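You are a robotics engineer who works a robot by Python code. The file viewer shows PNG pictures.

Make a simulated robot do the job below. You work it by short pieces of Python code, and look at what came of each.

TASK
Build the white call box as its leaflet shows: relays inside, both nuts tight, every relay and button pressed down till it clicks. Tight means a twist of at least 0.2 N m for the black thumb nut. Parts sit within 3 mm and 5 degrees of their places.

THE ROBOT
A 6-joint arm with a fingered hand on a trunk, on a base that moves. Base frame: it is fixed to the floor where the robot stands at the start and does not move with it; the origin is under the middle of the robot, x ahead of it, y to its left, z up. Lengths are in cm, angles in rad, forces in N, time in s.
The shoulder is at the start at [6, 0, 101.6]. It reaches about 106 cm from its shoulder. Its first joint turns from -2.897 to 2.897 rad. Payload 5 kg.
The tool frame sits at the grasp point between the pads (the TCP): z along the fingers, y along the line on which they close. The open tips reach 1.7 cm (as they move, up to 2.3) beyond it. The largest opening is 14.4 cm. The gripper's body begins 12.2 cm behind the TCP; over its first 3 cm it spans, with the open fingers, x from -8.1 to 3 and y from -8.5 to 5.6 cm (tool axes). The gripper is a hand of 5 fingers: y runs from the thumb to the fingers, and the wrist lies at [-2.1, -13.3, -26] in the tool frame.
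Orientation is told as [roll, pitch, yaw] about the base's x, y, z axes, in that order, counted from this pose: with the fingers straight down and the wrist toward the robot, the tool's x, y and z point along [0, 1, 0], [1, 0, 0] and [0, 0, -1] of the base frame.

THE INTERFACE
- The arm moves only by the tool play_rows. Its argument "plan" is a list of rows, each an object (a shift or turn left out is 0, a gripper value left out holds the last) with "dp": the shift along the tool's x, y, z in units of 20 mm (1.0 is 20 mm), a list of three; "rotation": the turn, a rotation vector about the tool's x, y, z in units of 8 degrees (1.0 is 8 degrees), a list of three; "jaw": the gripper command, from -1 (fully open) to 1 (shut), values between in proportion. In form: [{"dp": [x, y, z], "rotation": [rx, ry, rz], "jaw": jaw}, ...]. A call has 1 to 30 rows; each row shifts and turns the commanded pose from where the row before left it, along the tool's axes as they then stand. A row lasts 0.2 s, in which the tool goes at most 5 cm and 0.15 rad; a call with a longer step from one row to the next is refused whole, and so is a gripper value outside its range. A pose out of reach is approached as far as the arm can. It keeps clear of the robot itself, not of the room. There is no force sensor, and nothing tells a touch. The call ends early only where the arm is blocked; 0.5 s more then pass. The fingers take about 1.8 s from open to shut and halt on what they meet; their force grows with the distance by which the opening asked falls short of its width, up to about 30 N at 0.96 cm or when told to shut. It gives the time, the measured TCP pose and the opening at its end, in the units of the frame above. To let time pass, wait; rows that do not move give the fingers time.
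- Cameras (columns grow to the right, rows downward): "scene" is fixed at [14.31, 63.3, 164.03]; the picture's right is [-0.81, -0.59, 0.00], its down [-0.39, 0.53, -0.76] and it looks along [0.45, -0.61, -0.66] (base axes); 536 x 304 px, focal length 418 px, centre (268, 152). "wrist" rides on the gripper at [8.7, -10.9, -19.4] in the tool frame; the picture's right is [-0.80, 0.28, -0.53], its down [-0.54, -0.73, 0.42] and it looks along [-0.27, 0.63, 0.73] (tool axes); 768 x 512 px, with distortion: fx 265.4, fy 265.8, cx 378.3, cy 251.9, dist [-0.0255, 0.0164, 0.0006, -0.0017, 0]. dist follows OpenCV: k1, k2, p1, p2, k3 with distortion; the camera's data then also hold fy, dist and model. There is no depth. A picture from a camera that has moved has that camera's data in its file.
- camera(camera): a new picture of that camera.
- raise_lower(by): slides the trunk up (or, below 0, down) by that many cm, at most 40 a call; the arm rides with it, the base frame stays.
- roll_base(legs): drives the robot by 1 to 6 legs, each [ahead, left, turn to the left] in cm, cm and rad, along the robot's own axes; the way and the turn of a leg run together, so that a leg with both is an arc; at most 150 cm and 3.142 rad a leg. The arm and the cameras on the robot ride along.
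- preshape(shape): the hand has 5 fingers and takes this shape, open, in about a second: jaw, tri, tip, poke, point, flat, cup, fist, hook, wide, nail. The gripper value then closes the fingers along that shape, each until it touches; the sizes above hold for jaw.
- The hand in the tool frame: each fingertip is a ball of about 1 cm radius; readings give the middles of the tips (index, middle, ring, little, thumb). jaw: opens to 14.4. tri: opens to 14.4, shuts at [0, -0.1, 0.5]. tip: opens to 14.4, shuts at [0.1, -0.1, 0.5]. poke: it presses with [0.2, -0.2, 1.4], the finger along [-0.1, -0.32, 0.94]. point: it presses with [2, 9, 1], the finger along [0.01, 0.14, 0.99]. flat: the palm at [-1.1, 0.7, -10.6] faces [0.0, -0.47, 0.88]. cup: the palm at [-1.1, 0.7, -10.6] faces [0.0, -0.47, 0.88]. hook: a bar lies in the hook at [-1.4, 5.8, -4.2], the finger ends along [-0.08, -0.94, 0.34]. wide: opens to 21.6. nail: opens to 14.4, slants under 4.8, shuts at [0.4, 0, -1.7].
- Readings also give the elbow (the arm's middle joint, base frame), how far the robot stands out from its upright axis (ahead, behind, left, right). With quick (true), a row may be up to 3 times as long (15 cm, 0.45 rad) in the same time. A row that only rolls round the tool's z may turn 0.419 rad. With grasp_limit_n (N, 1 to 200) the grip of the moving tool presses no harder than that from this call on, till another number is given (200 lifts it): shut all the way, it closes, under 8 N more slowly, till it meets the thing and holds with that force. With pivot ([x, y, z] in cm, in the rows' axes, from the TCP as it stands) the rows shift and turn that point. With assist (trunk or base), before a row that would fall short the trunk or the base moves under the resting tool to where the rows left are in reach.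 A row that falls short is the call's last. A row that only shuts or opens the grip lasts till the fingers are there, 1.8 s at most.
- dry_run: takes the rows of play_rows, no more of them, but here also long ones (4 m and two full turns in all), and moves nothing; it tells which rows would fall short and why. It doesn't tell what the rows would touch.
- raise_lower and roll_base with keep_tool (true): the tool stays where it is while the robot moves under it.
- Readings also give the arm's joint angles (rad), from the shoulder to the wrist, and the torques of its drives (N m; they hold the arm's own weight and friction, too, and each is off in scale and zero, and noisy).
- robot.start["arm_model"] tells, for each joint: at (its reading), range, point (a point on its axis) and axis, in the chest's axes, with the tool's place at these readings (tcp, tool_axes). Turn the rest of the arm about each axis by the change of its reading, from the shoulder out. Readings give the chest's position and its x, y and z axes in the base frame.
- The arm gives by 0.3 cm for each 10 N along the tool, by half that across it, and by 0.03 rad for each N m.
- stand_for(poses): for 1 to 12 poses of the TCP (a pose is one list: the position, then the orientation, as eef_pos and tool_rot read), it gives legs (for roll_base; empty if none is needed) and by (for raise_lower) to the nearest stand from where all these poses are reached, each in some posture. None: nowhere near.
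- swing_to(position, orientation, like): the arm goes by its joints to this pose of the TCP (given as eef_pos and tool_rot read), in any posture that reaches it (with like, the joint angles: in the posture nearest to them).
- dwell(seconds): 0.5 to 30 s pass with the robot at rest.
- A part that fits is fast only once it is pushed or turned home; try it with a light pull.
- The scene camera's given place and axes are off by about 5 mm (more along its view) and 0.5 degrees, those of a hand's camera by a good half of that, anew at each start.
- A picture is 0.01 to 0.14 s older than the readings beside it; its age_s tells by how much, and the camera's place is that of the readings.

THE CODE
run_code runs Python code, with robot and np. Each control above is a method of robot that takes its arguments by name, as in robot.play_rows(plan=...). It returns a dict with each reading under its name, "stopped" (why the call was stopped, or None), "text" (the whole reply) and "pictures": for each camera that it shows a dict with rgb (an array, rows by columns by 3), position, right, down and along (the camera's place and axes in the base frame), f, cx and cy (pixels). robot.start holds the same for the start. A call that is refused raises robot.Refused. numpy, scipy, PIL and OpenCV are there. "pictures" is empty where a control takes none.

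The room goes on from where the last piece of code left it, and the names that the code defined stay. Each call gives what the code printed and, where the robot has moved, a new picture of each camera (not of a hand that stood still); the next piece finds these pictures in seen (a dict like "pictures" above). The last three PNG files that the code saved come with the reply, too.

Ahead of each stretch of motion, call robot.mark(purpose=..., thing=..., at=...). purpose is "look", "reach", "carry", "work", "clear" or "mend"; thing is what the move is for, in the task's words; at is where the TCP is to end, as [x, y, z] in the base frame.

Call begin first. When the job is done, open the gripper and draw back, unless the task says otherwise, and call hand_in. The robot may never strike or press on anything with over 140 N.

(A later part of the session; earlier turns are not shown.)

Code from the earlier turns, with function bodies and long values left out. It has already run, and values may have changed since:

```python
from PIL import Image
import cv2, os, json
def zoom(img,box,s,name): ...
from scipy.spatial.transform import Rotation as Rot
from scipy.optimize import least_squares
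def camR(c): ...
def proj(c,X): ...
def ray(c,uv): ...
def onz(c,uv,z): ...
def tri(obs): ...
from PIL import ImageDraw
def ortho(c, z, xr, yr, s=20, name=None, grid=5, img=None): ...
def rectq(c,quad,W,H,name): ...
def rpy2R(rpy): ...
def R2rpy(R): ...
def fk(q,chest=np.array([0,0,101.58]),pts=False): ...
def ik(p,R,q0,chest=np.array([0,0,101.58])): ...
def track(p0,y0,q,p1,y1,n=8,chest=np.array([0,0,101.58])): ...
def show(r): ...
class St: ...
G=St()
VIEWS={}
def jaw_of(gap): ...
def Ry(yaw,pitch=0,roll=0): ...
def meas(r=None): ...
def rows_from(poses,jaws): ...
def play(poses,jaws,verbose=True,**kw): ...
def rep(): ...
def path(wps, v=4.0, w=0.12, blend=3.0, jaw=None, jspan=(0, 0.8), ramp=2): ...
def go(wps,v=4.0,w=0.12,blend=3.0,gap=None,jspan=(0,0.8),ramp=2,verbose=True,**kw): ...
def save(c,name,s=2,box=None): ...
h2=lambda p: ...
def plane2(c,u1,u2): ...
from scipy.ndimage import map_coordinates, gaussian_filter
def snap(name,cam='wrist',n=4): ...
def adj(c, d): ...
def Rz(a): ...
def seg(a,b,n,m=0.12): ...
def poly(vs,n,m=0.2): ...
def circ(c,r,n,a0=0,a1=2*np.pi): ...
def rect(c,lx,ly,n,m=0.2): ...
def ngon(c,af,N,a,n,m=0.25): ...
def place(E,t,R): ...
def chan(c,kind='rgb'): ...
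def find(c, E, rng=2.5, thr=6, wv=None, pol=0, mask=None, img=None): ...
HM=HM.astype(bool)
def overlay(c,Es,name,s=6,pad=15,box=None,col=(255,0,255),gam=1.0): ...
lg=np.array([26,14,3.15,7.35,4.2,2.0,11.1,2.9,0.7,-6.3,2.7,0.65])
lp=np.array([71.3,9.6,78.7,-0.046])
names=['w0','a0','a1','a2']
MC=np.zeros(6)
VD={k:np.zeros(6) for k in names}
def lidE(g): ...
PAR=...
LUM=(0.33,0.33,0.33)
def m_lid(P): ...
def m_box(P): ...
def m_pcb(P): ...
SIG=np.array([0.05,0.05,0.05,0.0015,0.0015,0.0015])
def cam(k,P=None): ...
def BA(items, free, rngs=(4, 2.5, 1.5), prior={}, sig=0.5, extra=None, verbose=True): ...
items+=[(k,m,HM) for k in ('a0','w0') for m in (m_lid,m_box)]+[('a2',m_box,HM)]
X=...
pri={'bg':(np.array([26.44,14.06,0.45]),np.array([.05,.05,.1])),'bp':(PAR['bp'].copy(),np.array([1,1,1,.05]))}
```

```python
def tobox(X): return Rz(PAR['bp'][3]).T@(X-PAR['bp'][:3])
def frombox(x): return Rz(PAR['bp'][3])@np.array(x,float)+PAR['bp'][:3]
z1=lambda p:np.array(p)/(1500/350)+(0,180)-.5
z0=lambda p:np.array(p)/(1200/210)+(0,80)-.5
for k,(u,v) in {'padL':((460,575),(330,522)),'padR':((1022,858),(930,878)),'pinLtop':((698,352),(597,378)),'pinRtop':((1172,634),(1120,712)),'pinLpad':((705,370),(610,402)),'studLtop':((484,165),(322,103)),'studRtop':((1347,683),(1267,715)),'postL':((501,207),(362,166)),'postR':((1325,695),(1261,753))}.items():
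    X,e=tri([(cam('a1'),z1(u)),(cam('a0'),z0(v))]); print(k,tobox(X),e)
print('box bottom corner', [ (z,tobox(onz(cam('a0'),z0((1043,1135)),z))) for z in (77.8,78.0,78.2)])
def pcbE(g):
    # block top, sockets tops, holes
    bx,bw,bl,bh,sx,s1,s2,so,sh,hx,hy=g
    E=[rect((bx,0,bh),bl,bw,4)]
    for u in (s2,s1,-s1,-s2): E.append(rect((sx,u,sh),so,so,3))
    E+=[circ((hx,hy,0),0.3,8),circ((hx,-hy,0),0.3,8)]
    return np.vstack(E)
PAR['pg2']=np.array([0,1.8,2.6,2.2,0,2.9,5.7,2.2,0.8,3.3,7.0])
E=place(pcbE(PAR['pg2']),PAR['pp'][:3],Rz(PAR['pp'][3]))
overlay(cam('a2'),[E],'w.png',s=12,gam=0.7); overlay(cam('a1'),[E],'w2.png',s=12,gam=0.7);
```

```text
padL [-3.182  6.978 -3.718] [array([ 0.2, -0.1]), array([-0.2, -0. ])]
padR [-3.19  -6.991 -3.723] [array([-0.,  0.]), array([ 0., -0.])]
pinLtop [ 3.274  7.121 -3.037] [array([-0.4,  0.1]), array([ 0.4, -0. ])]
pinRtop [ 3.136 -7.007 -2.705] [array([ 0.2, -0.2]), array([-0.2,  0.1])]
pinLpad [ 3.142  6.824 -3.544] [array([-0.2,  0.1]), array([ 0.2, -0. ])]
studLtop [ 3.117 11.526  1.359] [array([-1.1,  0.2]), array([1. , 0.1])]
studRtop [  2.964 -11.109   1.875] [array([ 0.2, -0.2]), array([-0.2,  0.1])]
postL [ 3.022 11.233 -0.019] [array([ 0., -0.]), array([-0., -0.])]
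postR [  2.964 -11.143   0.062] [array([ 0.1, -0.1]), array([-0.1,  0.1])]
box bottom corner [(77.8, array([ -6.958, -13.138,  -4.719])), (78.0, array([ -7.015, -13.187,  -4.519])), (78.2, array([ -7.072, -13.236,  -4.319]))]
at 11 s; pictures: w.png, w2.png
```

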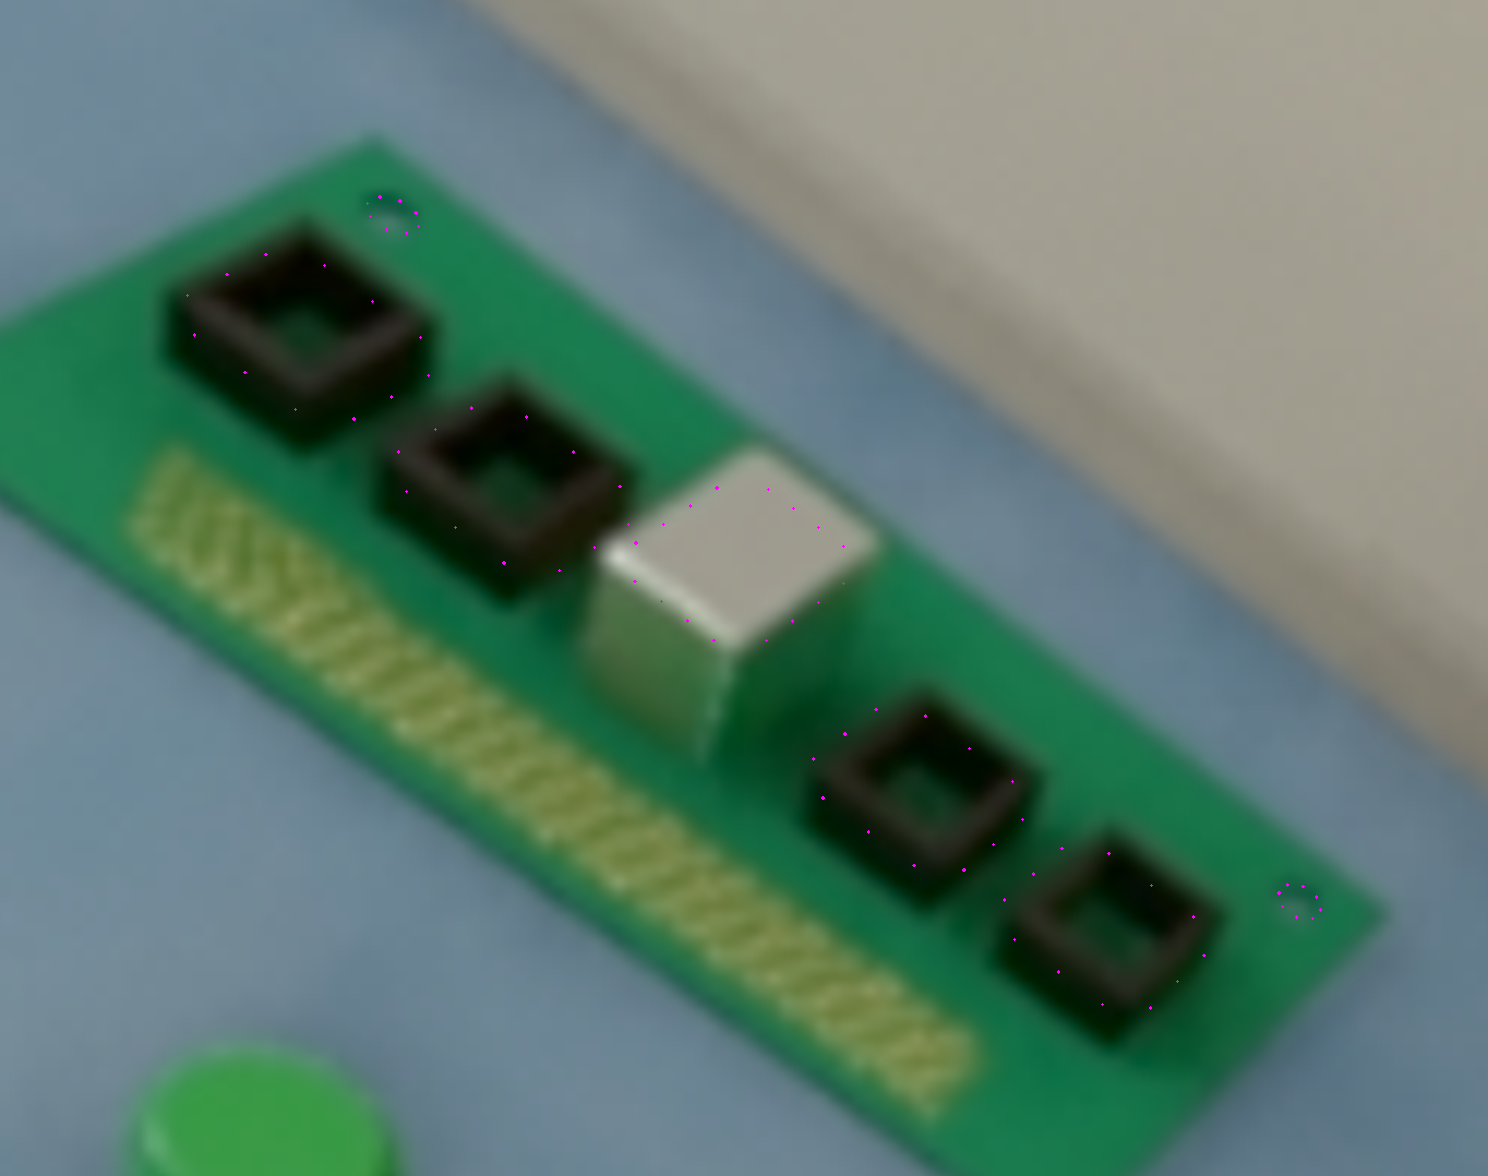

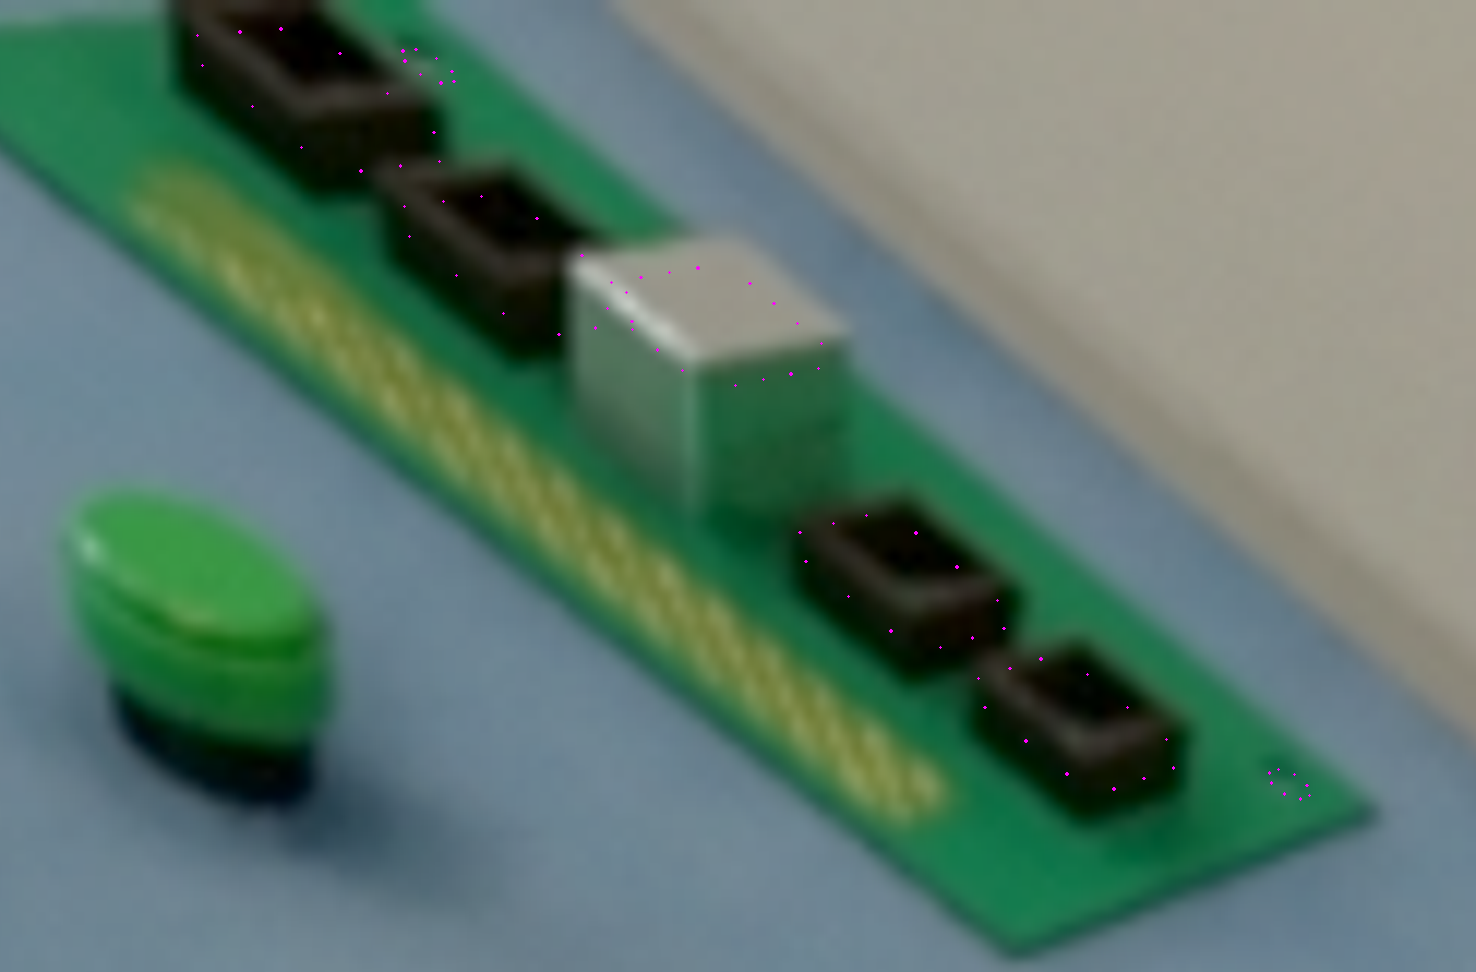

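```python
go([((90.5,26,88.5),Ry(-0.05)),((93.6,29.7,85),Ry(-0.05))],gap=4.4); a3=snap('a3')
PAR['v_a3']=np.zeros(6)
E=place(pcbE(PAR['pg2']),PAR['pp'][:3],Rz(PAR['pp'][3]))
overlay(cam('a3'),[E,m_pcb(PAR)[0]],'w.png',s=8,gam=0.7);
```

```text
t13.7 pos [93.56 29.86 84.82] rpy [ 0.001  0.001 -0.048] err [-0.04  0.16 -0.18] gap 4.42 tips [0.1, 3.3, 0.66] [-0.05, -3.3, 0.31]
at 14 s; pictures: scene, wrist, w.png
```

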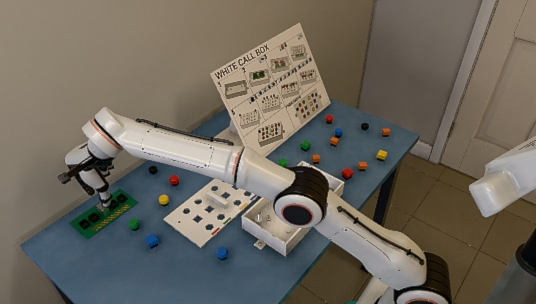

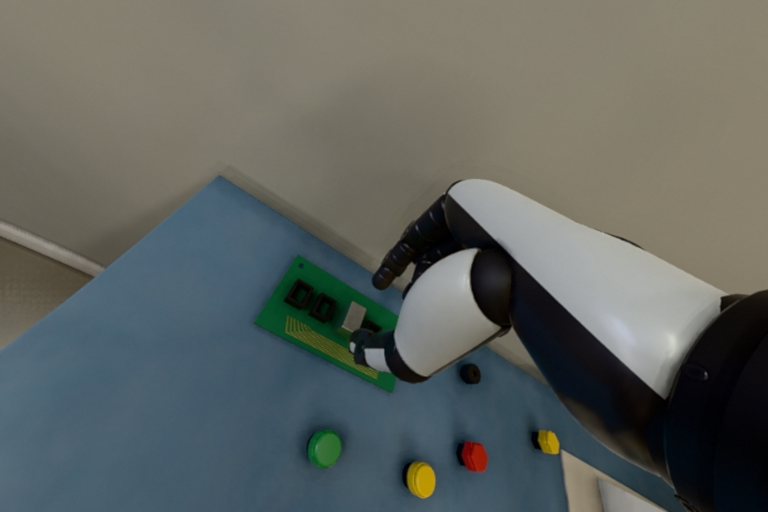

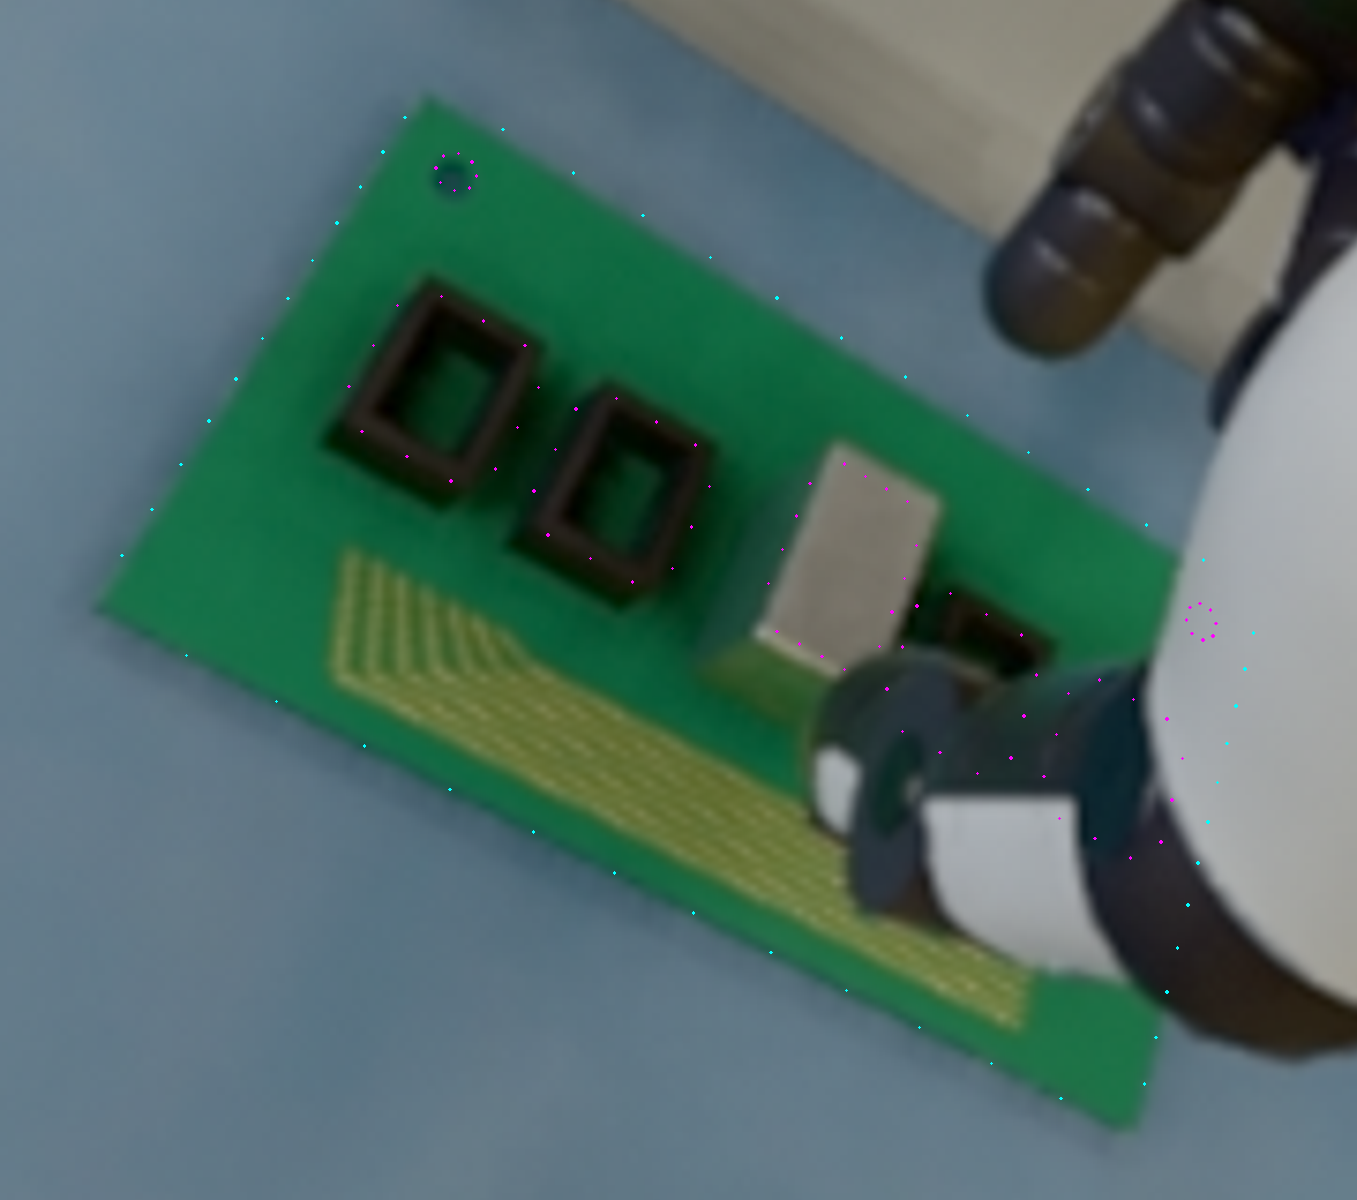

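```python
print('wall foot',onz(cam('a3'),(2,237),0),onz(cam('a3'),(92,276),0))
def sil(vs,z0,z1,cl,n,m=0.2):
    # silhouette of an upright prism seen from cl (local); vs ccw
    E=[]
    for i in range(len(vs)):
        a,b=np.array(vs[i],float),np.array(vs[(i+1)%len(vs)],float); t=b-a; nn=np.array([t[1],-t[0]])
        z=z0 if nn@(cl[:2]-a)>0 else z1
        k=n[i%len(n)] if isinstance(n,(list,tuple)) else n
        E.append(seg((*a,z),(*b,z),k,m))
    return np.vstack(E)
def rv(cx,cy,lx,ly): return [(cx-lx/2,cy-ly/2),(cx+lx/2,cy-ly/2),(cx+lx/2,cy+ly/2),(cx-lx/2,cy+ly/2)]
def pcb_local(P,cl,holes=True):
    L,Wd,th=P['pg']; bx,bw,bl,bh,sx,s1,s2,sw,sl,sh,hx,hy=P['pg2']
    E=[sil(rv(0,0,Wd,L),-th,0,cl,[8,16],0.06)]; W=[np.tile((0.5,-0.3,0.9),(48,1))]
    E.append(rect((bx,0,bh),bl,bw,4)); W.append(np.tile((-1,0,0),(16,1)))
    for u in (s2,s1,-s1,-s2): E.append(sil(rv(sx,u,sl,sw),0,sh,cl,4)); W.append(np.tile((0,1,0),(16,1)))
    E+=[circ((hx,hy,0),0.3,8),circ((hx,-hy,0),0.3,8)]; W.append(np.tile((0,1.5,-1),(16,1)))
    return np.vstack(E),np.vstack(W)
def find(c,E,rng=2.5,thr=5,wv=None,pol=1,mask=None,img=None):
    uv=proj(c,E[:,:3]); t=proj(c,E[:,:3]+0.01*E[:,3:])-uv; t/=np.linalg.norm(t,axis=1,keepdims=True)+1e-12
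    n=np.c_[-t[:,1],t[:,0]]
    s=np.arange(-rng-0.5,rng+0.51,0.25); im=chan(c) if img is None else img; H,W=im.shape[:2]
    pr=0
    for o in (-0.7,0,0.7):
        q=np.clip(uv[:,None]+s[None,:,None]*n[:,None]+o*t[:,None],-10,2000)
        pr=pr+np.stack([cv2.remap(im[...,k],q[...,0].astype(np.float32),q[...,1].astype(np.float32),cv2.INTER_CUBIC) for k in range(3)],-1)/3
    d=(pr[:,4:]-pr[:,:-4]); ss=s[2:-2]
    if wv is None: g=np.linalg.norm(d,axis=-1)/1.732
    else:
        g=(d*np.broadcast_to(np.array(wv,float),(len(E),3))[:,None]).sum(-1); pol=np.broadcast_to(pol,(len(E),))[:,None]; g=np.where(pol==0,np.abs(g),g*pol)
    k=np.argmax(g,1); ok=(k>0)&(k<len(ss)-1); kk=np.clip(k,1,len(ss)-2); i=np.arange(len(E))
    g0,g1,g2=g[i,kk-1],g[i,kk],g[i,kk+1]
    off=ss[kk]+0.25*np.clip(0.5*(g0-g2)/(g0-2*g1+g2-1e-9),-1,1)
    ok&=(g1>thr)&(uv[:,0]>4)&(uv[:,0]<W-5)&(uv[:,1]>4)&(uv[:,1]<H-5)
    q=(E[:,:3]-c['position'])@camR(c).T; ok&=(q[:,2]>1)&(np.abs(q[:,0]/q[:,2])<1.7)&(np.abs(q[:,1]/q[:,2])<1.2)
    if mask is not None: ok&=~mask[np.clip(uv[:,1],0,H-1).astype(int),np.clip(uv[:,0],0,W-1).astype(int)]
    return ok,uv+off[:,None]*n,n
def mk_pcb(v,key='pp'):
    c0=cam(v)['position']
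    def pcb(P):
        p=P[key]; R=Rz(p[3]) if len(p)==4 else Rz(p[3])@Rot.from_rotvec([p[4],p[5],0]).as_matrix()
        E,W=pcb_local(P,R.T@(c0-p[:3])); return place(E,p[:3],R),1,W
    return pcb
PAR['pg']=np.array([16,8.4,0.16]); PAR['pg2']=np.array([0,1.8,2.8,2.4,0,2.9,5.7,2.0,2.6,0.9,3.2,7.0]); PAR['pp']=np.array([93.65,29.75,78.1,-0.05])
items=[it for it in items if it[1] is not m_pcb]+[(k,mk_pcb(k),HM) for k in ('a1','a2','a3')]
pri.update(pg=(np.array([16,8.4,0.18]),np.array([.3,.3,.03])),pg2=(PAR['pg2'].copy(),np.full(12,0.4)))
BA(items,['lp','bp','pp','pg','pg2','MC','v_a1','v_a2','v_a0','v_w0','v_a3'],(3,2,1.5,1.5),prior=pri,extra=lambda P:np.array([(P['lp'][2]-P['pp'][2]-0.2)/0.1]))
def toolpose(v):
    rd=VIEWS[v]['rd']; return np.array(rd['eef_pos']),rpy2R(rd['tool_rot'])
def ballE(c,X,r,n=24):
    d=X-c['position']; d/=np.linalg.norm(d); a=np.cross(d,[0,0,1]); a/=np.linalg.norm(a); b=np.cross(a,d)
    t=np.linspace(0,2*np.pi,n,endpoint=False)[:,None]; return np.hstack([X+r*(np.cos(t)*a+np.sin(t)*b),-np.sin(t)*a+np.cos(t)*b])
def tipsE(v,r=1.0):
    p,R=toolpose(v); ft=np.array(VIEWS[v]['rd']['fingertips']); return np.vstack([ballE(cam(v),p+R@ft[i],r) for i in (0,4)])
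overlay(cam('a3'),[mk_pcb('a3')(PAR)[0],tipsE('a3')],'w.png',s=8,gam=0.7);
overlay(cam('a2'),[tipsE('a2')],'w2.png',s=10,gam=0.7);
```

```text
wall foot [105.61 100.63   0.  ] [104.601  80.204   0.   ]
a1/m_lid n256 mad0.07 | a2/m_lid n216 mad0.11 | a1/m_box n144 mad0.09 | a0/m_lid n256 mad0.10 | a0/m_box n134 mad0.10 | w0/m_lid n244 mad0.11 | w0/m_box n155 mad0.10 | a2/m_box n21 mad0.21 | a1/pcb n110 mad0.16 | a2/pcb n141 mad0.09 | a3/pcb n80 mad0.11
lp [71.4565  9.5612 78.3328 -0.0492] sd [0.245 0.242 0.245 0.001]
bp [53.1455 -0.5774 82.5096 -0.0484] sd [0.244 0.242 0.244 0.001]
pp [93.787  29.8092 78.0621 -0.0513] sd [0.248 0.245 0.25  0.002]
pg [15.9369  8.4044  0.2237] sd [0.039 0.031 0.025]
pg2 [-0.0041  1.8206  3.0658  2.3754  0.0754  2.9637  5.793   1.8618  2.3976  0.9953  3.2244  6.9867] sd [0.032 0.029 0.043 0.031 0.019 0.018 0.017 0.03  0.033 0.037 0.029 0.025]
MC [-0.0107 -0.0121  0.0094 -0.0035  0.002   0.0029] sd [0.241 0.241 0.242 0.001 0.001 0.001]
v_a1 [-0.0528 -0.0055  0.0497 -0.0019  0.0001 -0.0013] sd 
v_a2 [-0.0112  0.0073 -0.0041  0.0001 -0.001   0.0001] sd 
v_a0 [-0.0003  0.0081 -0.0278  0.0002  0.0009  0.0016] sd 
v_w0 [ 0.0589 -0.0014 -0.0211  0.0012 -0.     -0.0003] sd 
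v_a3 [ 0.0049 -0.0091  0.0036  0.      0.0002  0.0003] sd
at 14 s; pictures: w.png, w2.png
```

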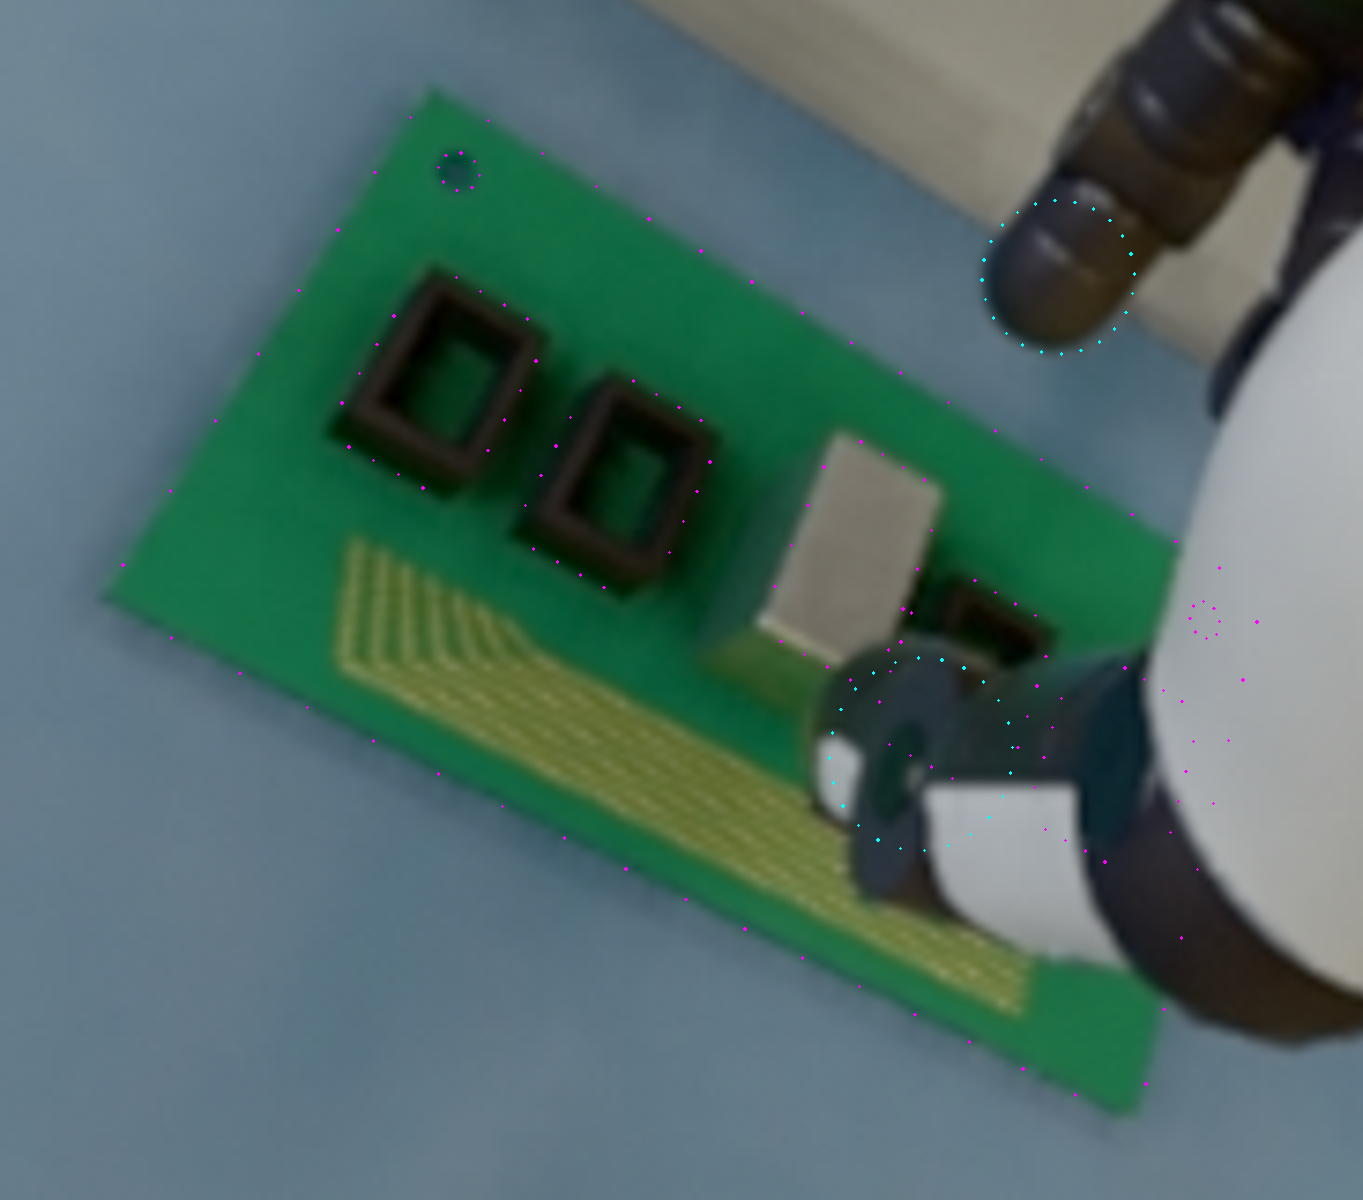

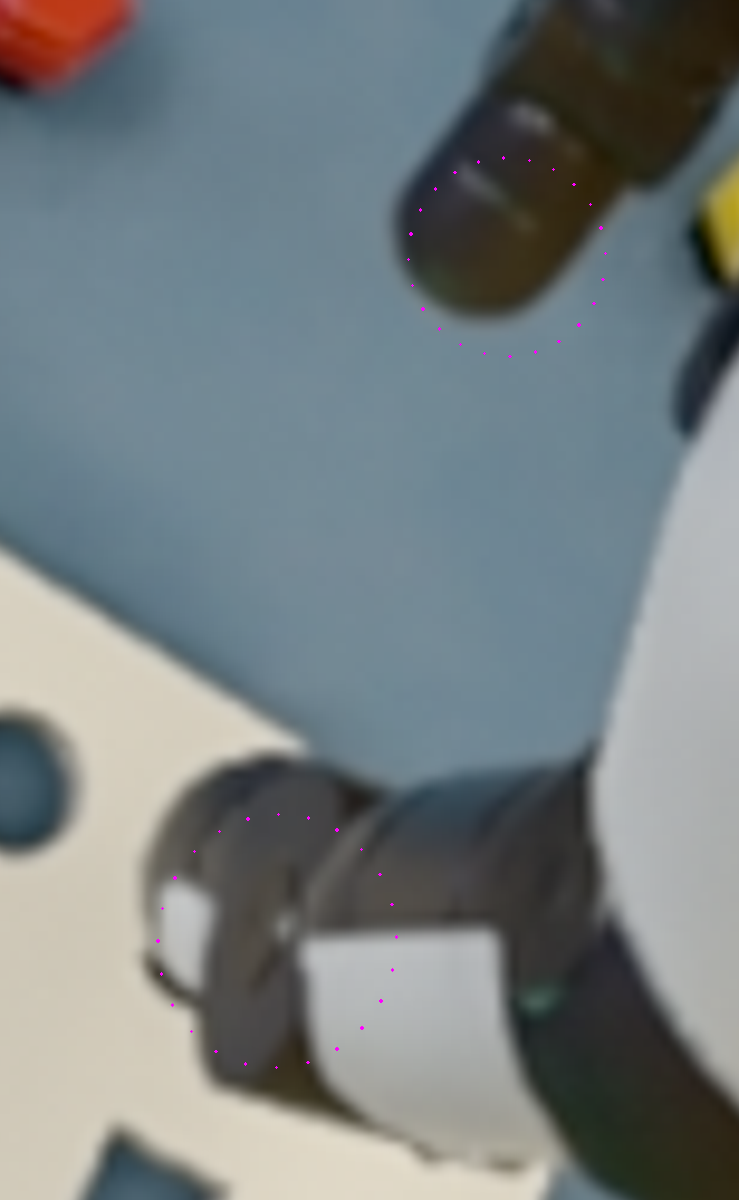

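```python
def mount():
    ts=[];Rs=[]
    for k,c in VIEWS.items():
        if 'dist' in c and 'eef_pos' in c.get('rd',{}):
            p,R=toolpose(k); ts.append(R.T@(c['position']-p)); Rs.append(R.T@camR(c).T)
    return np.array(ts),Rot.from_matrix(np.array(Rs))
print(mount()[0])
go([((93.8,29.75,80.25),Ry(-0.051))],v=2.0); a4=snap('a4')
r=play([(G.p,G.R)],[1.0],grasp_limit_n=18); a5=snap('a5')
print(r['text'])
for k in ('a4','a5'):
    PAR['pp_'+k]=PAR['pp'].copy()
    BA([(k,mk_pcb(k,'pp_'+k),HM)],['pp_'+k],(4,2,1.5),prior={'pp_'+k:(PAR['pp'].copy(),np.array([1,1,0.03,0.1]))})
overlay(cam('a4'),[mk_pcb('a4','pp_a4')(PAR)[0],tipsE('a4')],'w.png',s=7,gam=0.7);
overlay(cam('a5'),[mk_pcb('a5','pp_a5')(PAR)[0],tipsE('a5')],'w2.png',s=7,gam=0.7);
```

```text
[[  8.923 -10.854 -19.33 ]
 [  8.833 -10.995 -19.33 ]]
t15.2 pos [93.6  29.96 80.05] rpy [ 0.003 -0.001 -0.048] err [-0.2   0.21 -0.2 ] gap 4.42 tips [0.1, 3.3, 0.66] [-0.05, -3.3, 0.31]
t17.5 pos [93.8  29.98 80.19] rpy [ 0.003  0.001 -0.048] err [ 0.    0.23 -0.06] gap 2.55 tips [0.11, 2.18, 0.49] [0.02, -2.41, 0.34]
t: 17.5
eef_pos: [93.8, 29.98, 80.19]
tool_rot: [0.003, 0.001, -0.048]
finger_gap: 2.55
shape: tip
fingertips: [[0.11, 2.18, 0.49], [-1.24, -0.52, -8.2], [-3.54, -0.63, -9.23], [-5.22, -0.74, -10.01], [0.02, -2.41, 0.34]]
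joint angles: [-0.387, 0.768, 0.0, 0.805, -0.625, 1.162, 0.216]
joint torques: [0.14, -36.91, 0.17, -18.67, -1.1, -2.11, 0.01]
elbow: [42.15, 12.6, 102.77]
joints allow a turn about the tool's z of: [0.349, -0.873]
trunk travel left (down, up): [-20.5, 38.5]
robot x, y, heading: [10.96, 2.31, 0.005]
stands out: [89.0, 31.9, 38.6, 31.9]
chest position: [11.14, 2.16, 79.74]
chest axes: [[1.0, 0.0035, -0.0017], [-0.0035, 1.0, -0.0012], [0.0017, 0.0012, 1.0]]
a4/pcb n76 mad0.24
pp_a4 [93.9159 29.8282 78.0317 -0.0499] sd [0.019 0.011 0.024 0.003]
a5/pcb n75 mad0.21
pp_a5 [93.916  29.8352 78.0494 -0.0484] sd [0.019 0.011 0.024 0.003]
at 17 s; pictures: scene, wrist, w.png, w2.png
```

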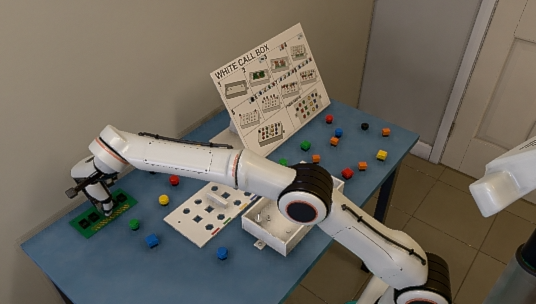

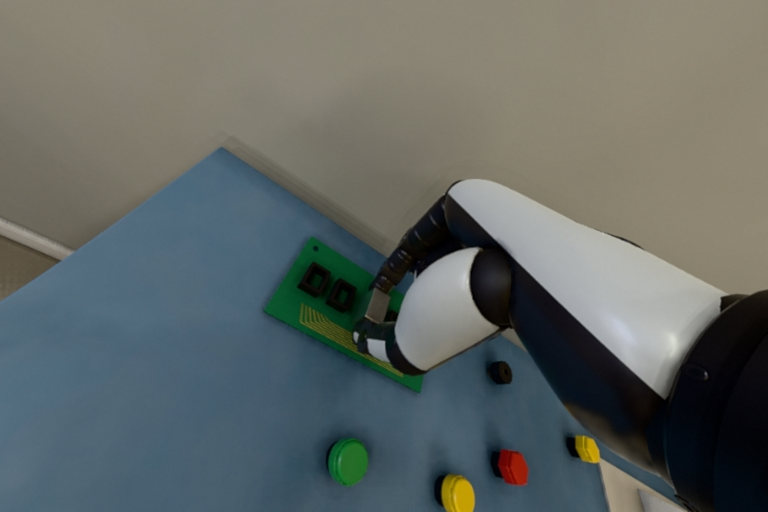

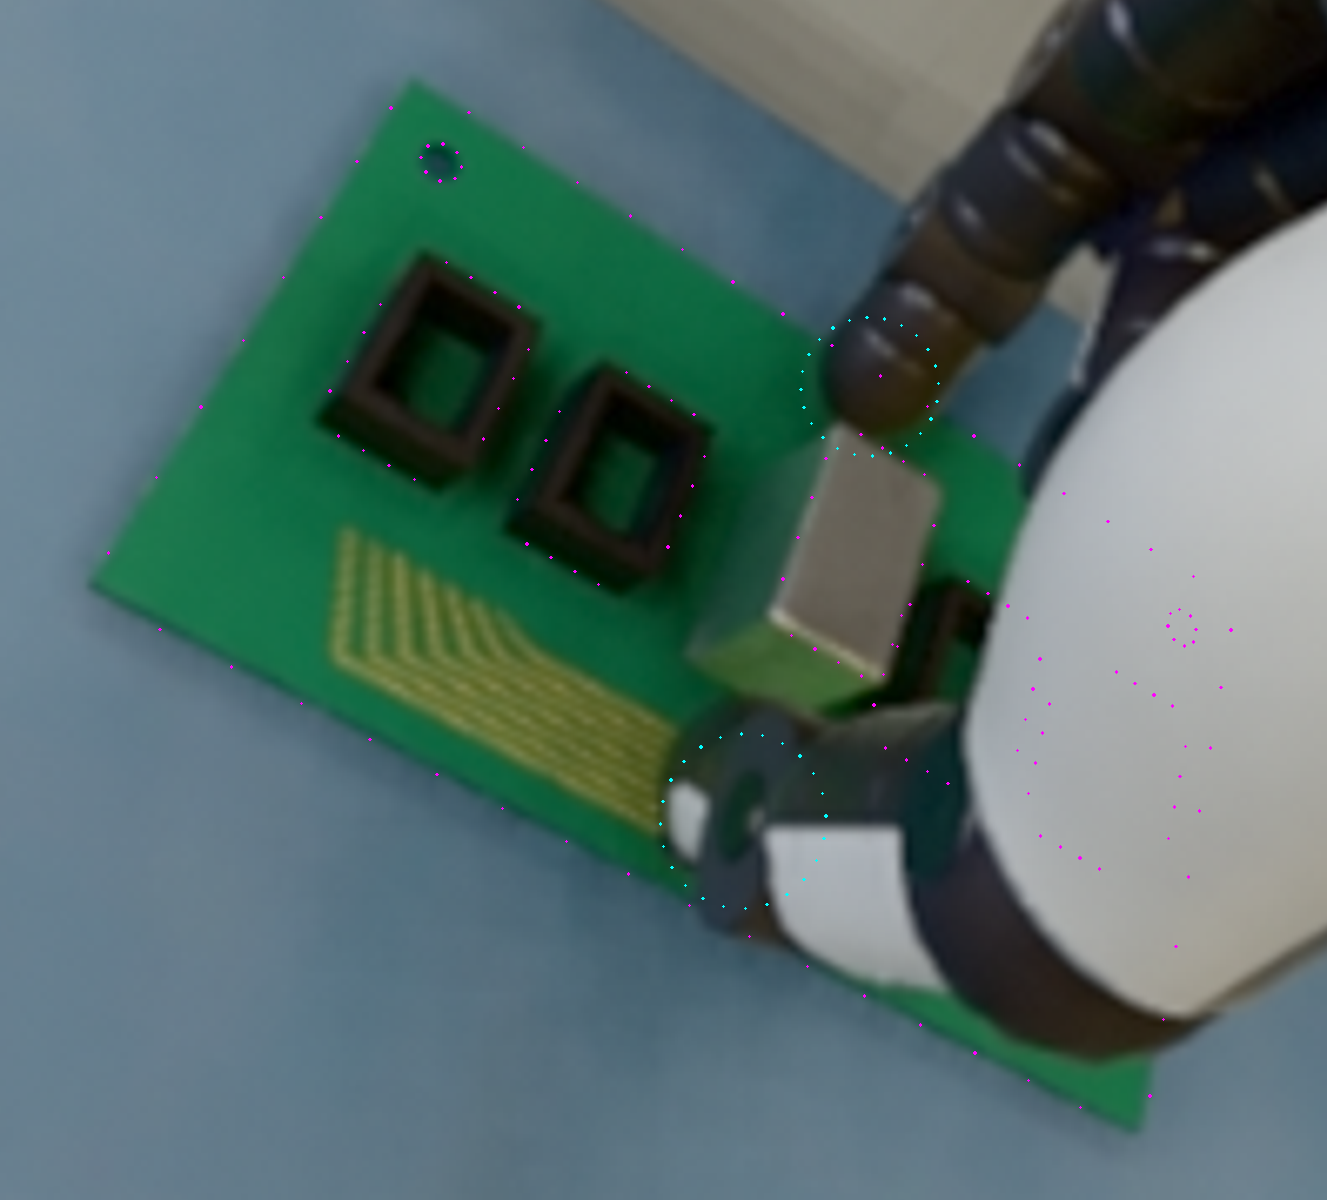

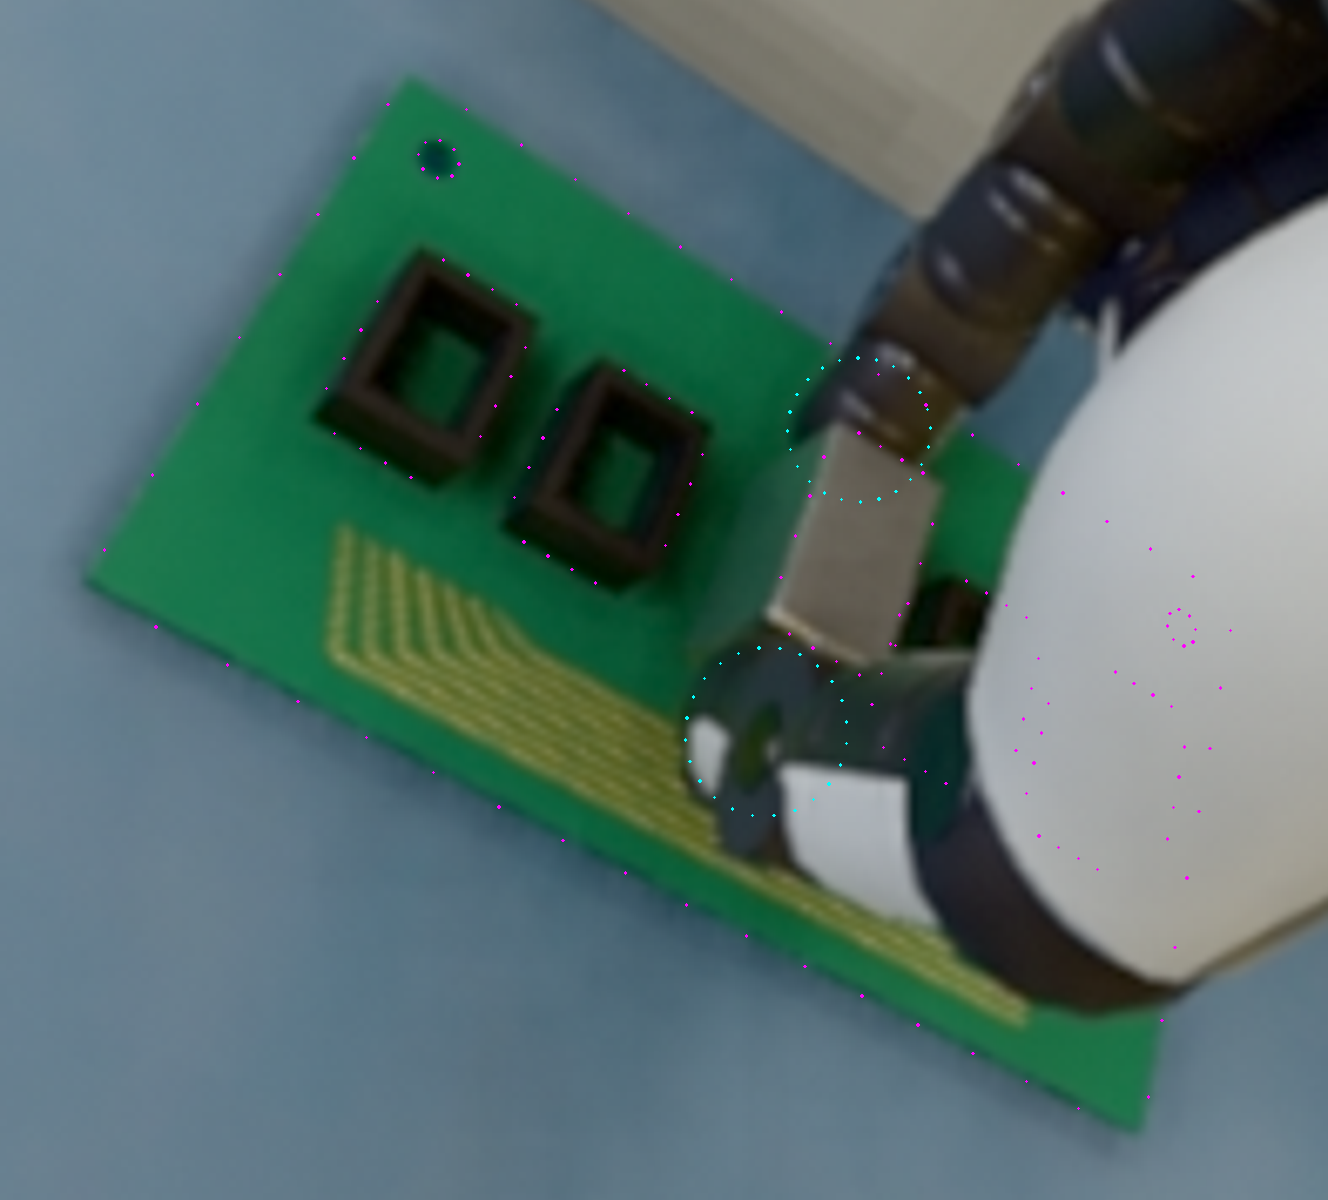

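```python
def relcam(c,p,R):
    Rc=camR(c); return Rc@(p-c['position']),Rc@R
def fromcam(c,t,R):
    Rc=camR(c); return c['position']+Rc.T@t,Rc.T@R
def pose6(p,R):
    yaw=np.arctan2(R[1,0],R[0,0]); v=Rot.from_matrix(Rz(-yaw)@R).as_rotvec(); return np.r_[p,yaw+v[2],v[0],v[1]]
def unpose(p): return p[:3],(Rz(p[3]) if len(p)==4 else Rz(p[3])@Rot.from_rotvec([p[4],p[5],0]).as_matrix())
held=relcam(cam('a5'),*unpose(PAR['pp_a5']))
off=np.array([93.8,29.75,80.25])-PAR['pp_a5'][:3]+np.array([0,0.2,-0.1]); print(off)
tgt=frombox((0,0,-3.72+0.2))+off; print(tgt)
robot.mark(purpose='carry',thing='green circuit board',at=tgt.tolist())
go([((93.8,29.75,89.5),Ry(-0.051)),((tgt[0],tgt[1],89.5),Ry(-0.051)),((tgt[0],tgt[1],tgt[2]+2.4),Ry(-0.051))],v=3.5,blend=4.5)
b1=snap('b1'); PAR['v_b1']=np.zeros(6)
PAR['pp_b1']=pose6(*fromcam(cam('b1'),*held)); print(PAR['pp_b1'])
overlay(cam('b1'),[mk_pcb('b1','pp_b1')(PAR)[0],m_box(PAR)[0],m_lid(PAR)[0]],'w.png',s=7,gam=0.8);
```

```text
[-0.116  0.115  2.101]
[53.03  -0.463 81.09 ]
t21.9 pos [59.9   4.88 89.38] rpy [-0.002  0.001 -0.049] err [6.87  5.343 5.89 ] gap 2.47 tips [0.11, 2.18, 0.49] [0.02, -2.41, 0.34]
[59.945  4.829 87.337 -0.05  -0.003  0.   ]
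at 22 s; pictures: scene, wrist, w.png
```

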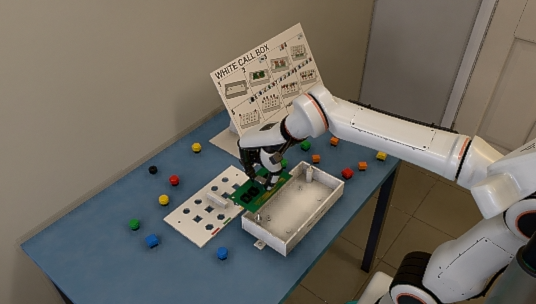

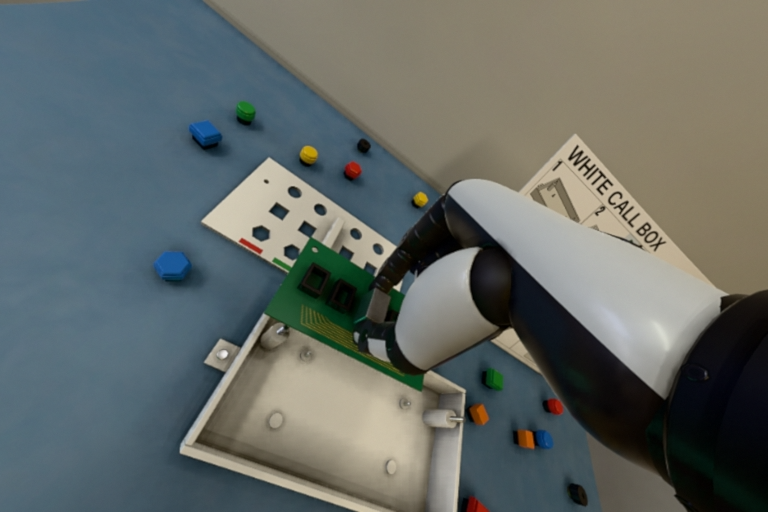

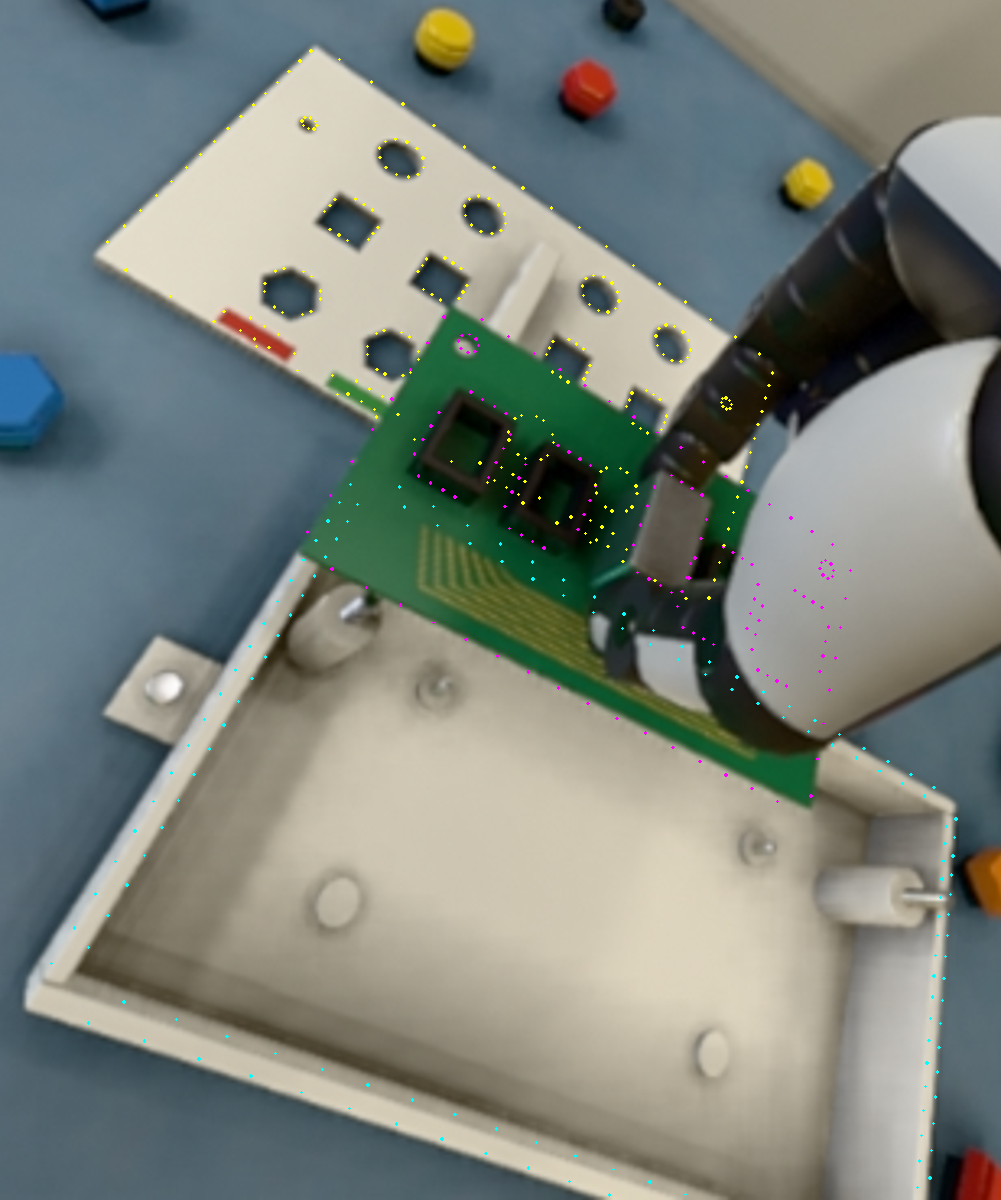

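```python
print(G.r['text']); print({k:v for k,v in G.r.items() if k not in ('text','pictures')}.keys())
```

```text
t: 21.9
eef_pos: [59.9, 4.88, 89.38]
tool_rot: [-0.002, 0.001, -0.049]
finger_gap: 2.47
shape: tip
fingertips: [[0.11, 2.18, 0.49], [-1.16, -0.4, -8.26], [-3.58, -0.55, -9.36], [-5.22, -0.74, -10.01], [0.02, -2.41, 0.34]]
joint angles: [-0.038, -0.442, 0.0, 2.051, -0.351, 1.044, -0.162]
joint torques: [0.37, -11.13, -0.31, -18.76, -0.19, -2.25, -0.04]
elbow: [5.17, 1.58, 113.27]
out of reach, approached as far as the arm can: row 16 (row 16: the arm would meet the robot's body; short by 2.8 cm and 0.0 rad)
joints allow a turn about the tool's z of: [2.269, -1.92]
trunk travel left (down, up): [-20.5, 38.5]
robot x, y, heading: [10.96, 2.31, 0.005]
stands out: [55.1, 31.9, 31.9, 31.9]
chest position: [10.94, 2.09, 79.53]
chest axes: [[1.0, 0.0035, -0.0002], [-0.0035, 1.0, -0.0004], [0.0002, 0.0004, 1.0]]
dict_keys(['stopped', 't', 'eef_pos', 'tool_rot', 'finger_gap', 'shape', 'fingertips', 'joint angles', 'joint torques', 'elbow', 'out of reach, approached as far as the arm can', "joints allow a turn about the tool's z of", 'trunk travel left (down, up)', 'robot x, y, heading', 'stands out', 'chest position', 'chest axes'])
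at 22 s; pictures: none, as the robot has not moved
```

```python
G.p=np.array([59.9,4.85,89.42])
def play(poses,jaws,verbose=True,**kw):
    for i in range(0,len(poses),30):
        ps,js=poses[i:i+30],jaws[i:i+30]
        r=robot.play_rows(plan=rows_from(ps,js),**kw)
        G.r=r; G.p,G.R=ps[-1][0].copy(),ps[-1][1].copy()
        for j in js:
            if j is not None: G.jaw=j
        if r['stopped'] or any('out of reach' in k for k in r):
            G.p,G.R=meas(); print('STOPPED',r['text']); raise RuntimeError('stopped')
    if verbose: rep()
    return r
def dry(wps):
    rows=rows_from([(np.array(p,float),R) for p,R in wps],[None]*len(wps)); r=robot.dry_run(plan=rows); return r['text']
print(dry([((53,-0.5,89.4),Ry(-0.05)),((53,-0.5,81),Ry(-0.05))]))
for p,y in [((57,0,81),0),((56,0,85),0),((53,0,85),0.8),((53,0,85),-0.8),((53,-15,85),0),((53,15,85),0),((49,-7,85),0)]:
    print(p,y,dry([(p,Ry(y))])[:300].replace('\n',' / '))
near=[[53,-0.5,81,0,0,-0.05],[53,-0.5,90,0,0,-0.05],[49,2.5,84.5,0,0,-0.05],[49,2.5,90,0,0,-0.05]]
far=[[94,11,79.5,0,0,0],[90,-3,80.5,0,0,-0.9],[83,28,80.5,0,0,0]]
for s in (near[:2],near,far,near[:2]+far,near+far):
    print(robot.stand_for(poses=s)['text'])
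```

```text
would fall short: row 1, 2 (row 1: the arm would meet the robot's body; short by 8.4 cm and 0.0 rad; no clear posture reaches the last pose from here; it does with the base -7.1 cm ahead and 7.1 to the left; it does with the tool turned by [0.017, 0.262, 0.0] rad about the base axes; with assist the robot looks for a place from which the rows are in reach)
fingertips at the last pose, as now bent (base frame): [[55.1, -0.5, 80.3], [52.6, -1.7, 89.1], [52.2, -4.1, 90.1], [52.0, -5.7, 90.8], [50.6, -0.4, 80.4]]
(57, 0, 81) 0 would fall short: row 1 (row 1: the arm would meet the robot's body; short by 9.2 cm and 0.052 rad; the last pose is in reach with the trunk moved by 10.0 cm; with assist the robot looks for a place from which the rows are in reach) / fingertips at the last pose, as now bent (base frame): [[59.1, 0.1,
(56, 0, 85) 0 would fall short: row 1 (row 1: the arm would meet the robot's body; short by 7.0 cm and 0.035 rad; the last pose is in reach with the trunk moved by 15.0 cm; with assist the robot looks for a place from which the rows are in reach) / fingertips at the last pose, as now bent (base frame): [[58.1, 0.1,
(53, 0, 85) 0.8 would fall short: row 1 (row 1: the arm would meet the robot's body; short by 8.9 cm and 0.803 rad; another posture of the arm reaches the last pose; with assist the robot looks for a place from which the rows are in reach) / fingertips at the last pose, as now bent (base frame): [[54.4, 1.5, 84.3], [
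(53, 0, 85) -0.8 would fall short: row 1 (row 1: the arm would meet the robot's body; short by 9.3 cm and 0.733 rad; the last pose is in reach with the trunk moved by 15.0 cm; with assist the robot looks for a place from which the rows are in reach) / fingertips at the last pose, as now bent (base frame): [[54.6, -1.5
(53, -15, 85) 0 would fall short: row 1 (row 1: the arm would meet the robot's body; short by 20.3 cm and 0.035 rad; the last pose is in reach with the trunk moved by 5.0 cm; with assist the robot looks for a place from which the rows are in reach) / fingertips at the last pose, as now bent (base frame): [[55.1, -14.
(53, 15, 85) 0 would fall short: row 1 (row 1: the arm would meet the robot's body; short by 12.6 cm and 0.052 rad; the last pose is in reach with the trunk moved by 15.0 cm; with assist the robot looks for a place from which the rows are in reach) / fingertips at the last pose, as now bent (base frame): [[55.1, 15.
(49, -7, 85) 0 would fall short: row 1 (row 1: the arm would meet the robot's body; short by 16.3 cm and 0.052 rad; no clear posture reaches the last pose from here; it does with the base -7.1 cm ahead and 7.1 to the left; it does with the tool turned by [0.0, 0.524, 0.0] rad about the base axes; with assist the r
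legs: [[-7.5, 0.0, 0.0]]
by: 0.0
legs: [[-15.0, 0.0, 0.0]]
by: 0.0
legs: [[7.5, 0.0, 0.0]]
by: 10.0
legs: [[15.0, -15.0, 0.0]]
by: 0.0
legs: [[15.0, -15.0, 0.0]]
by: 0.0
at 22 s; pictures: scene, wrist
```

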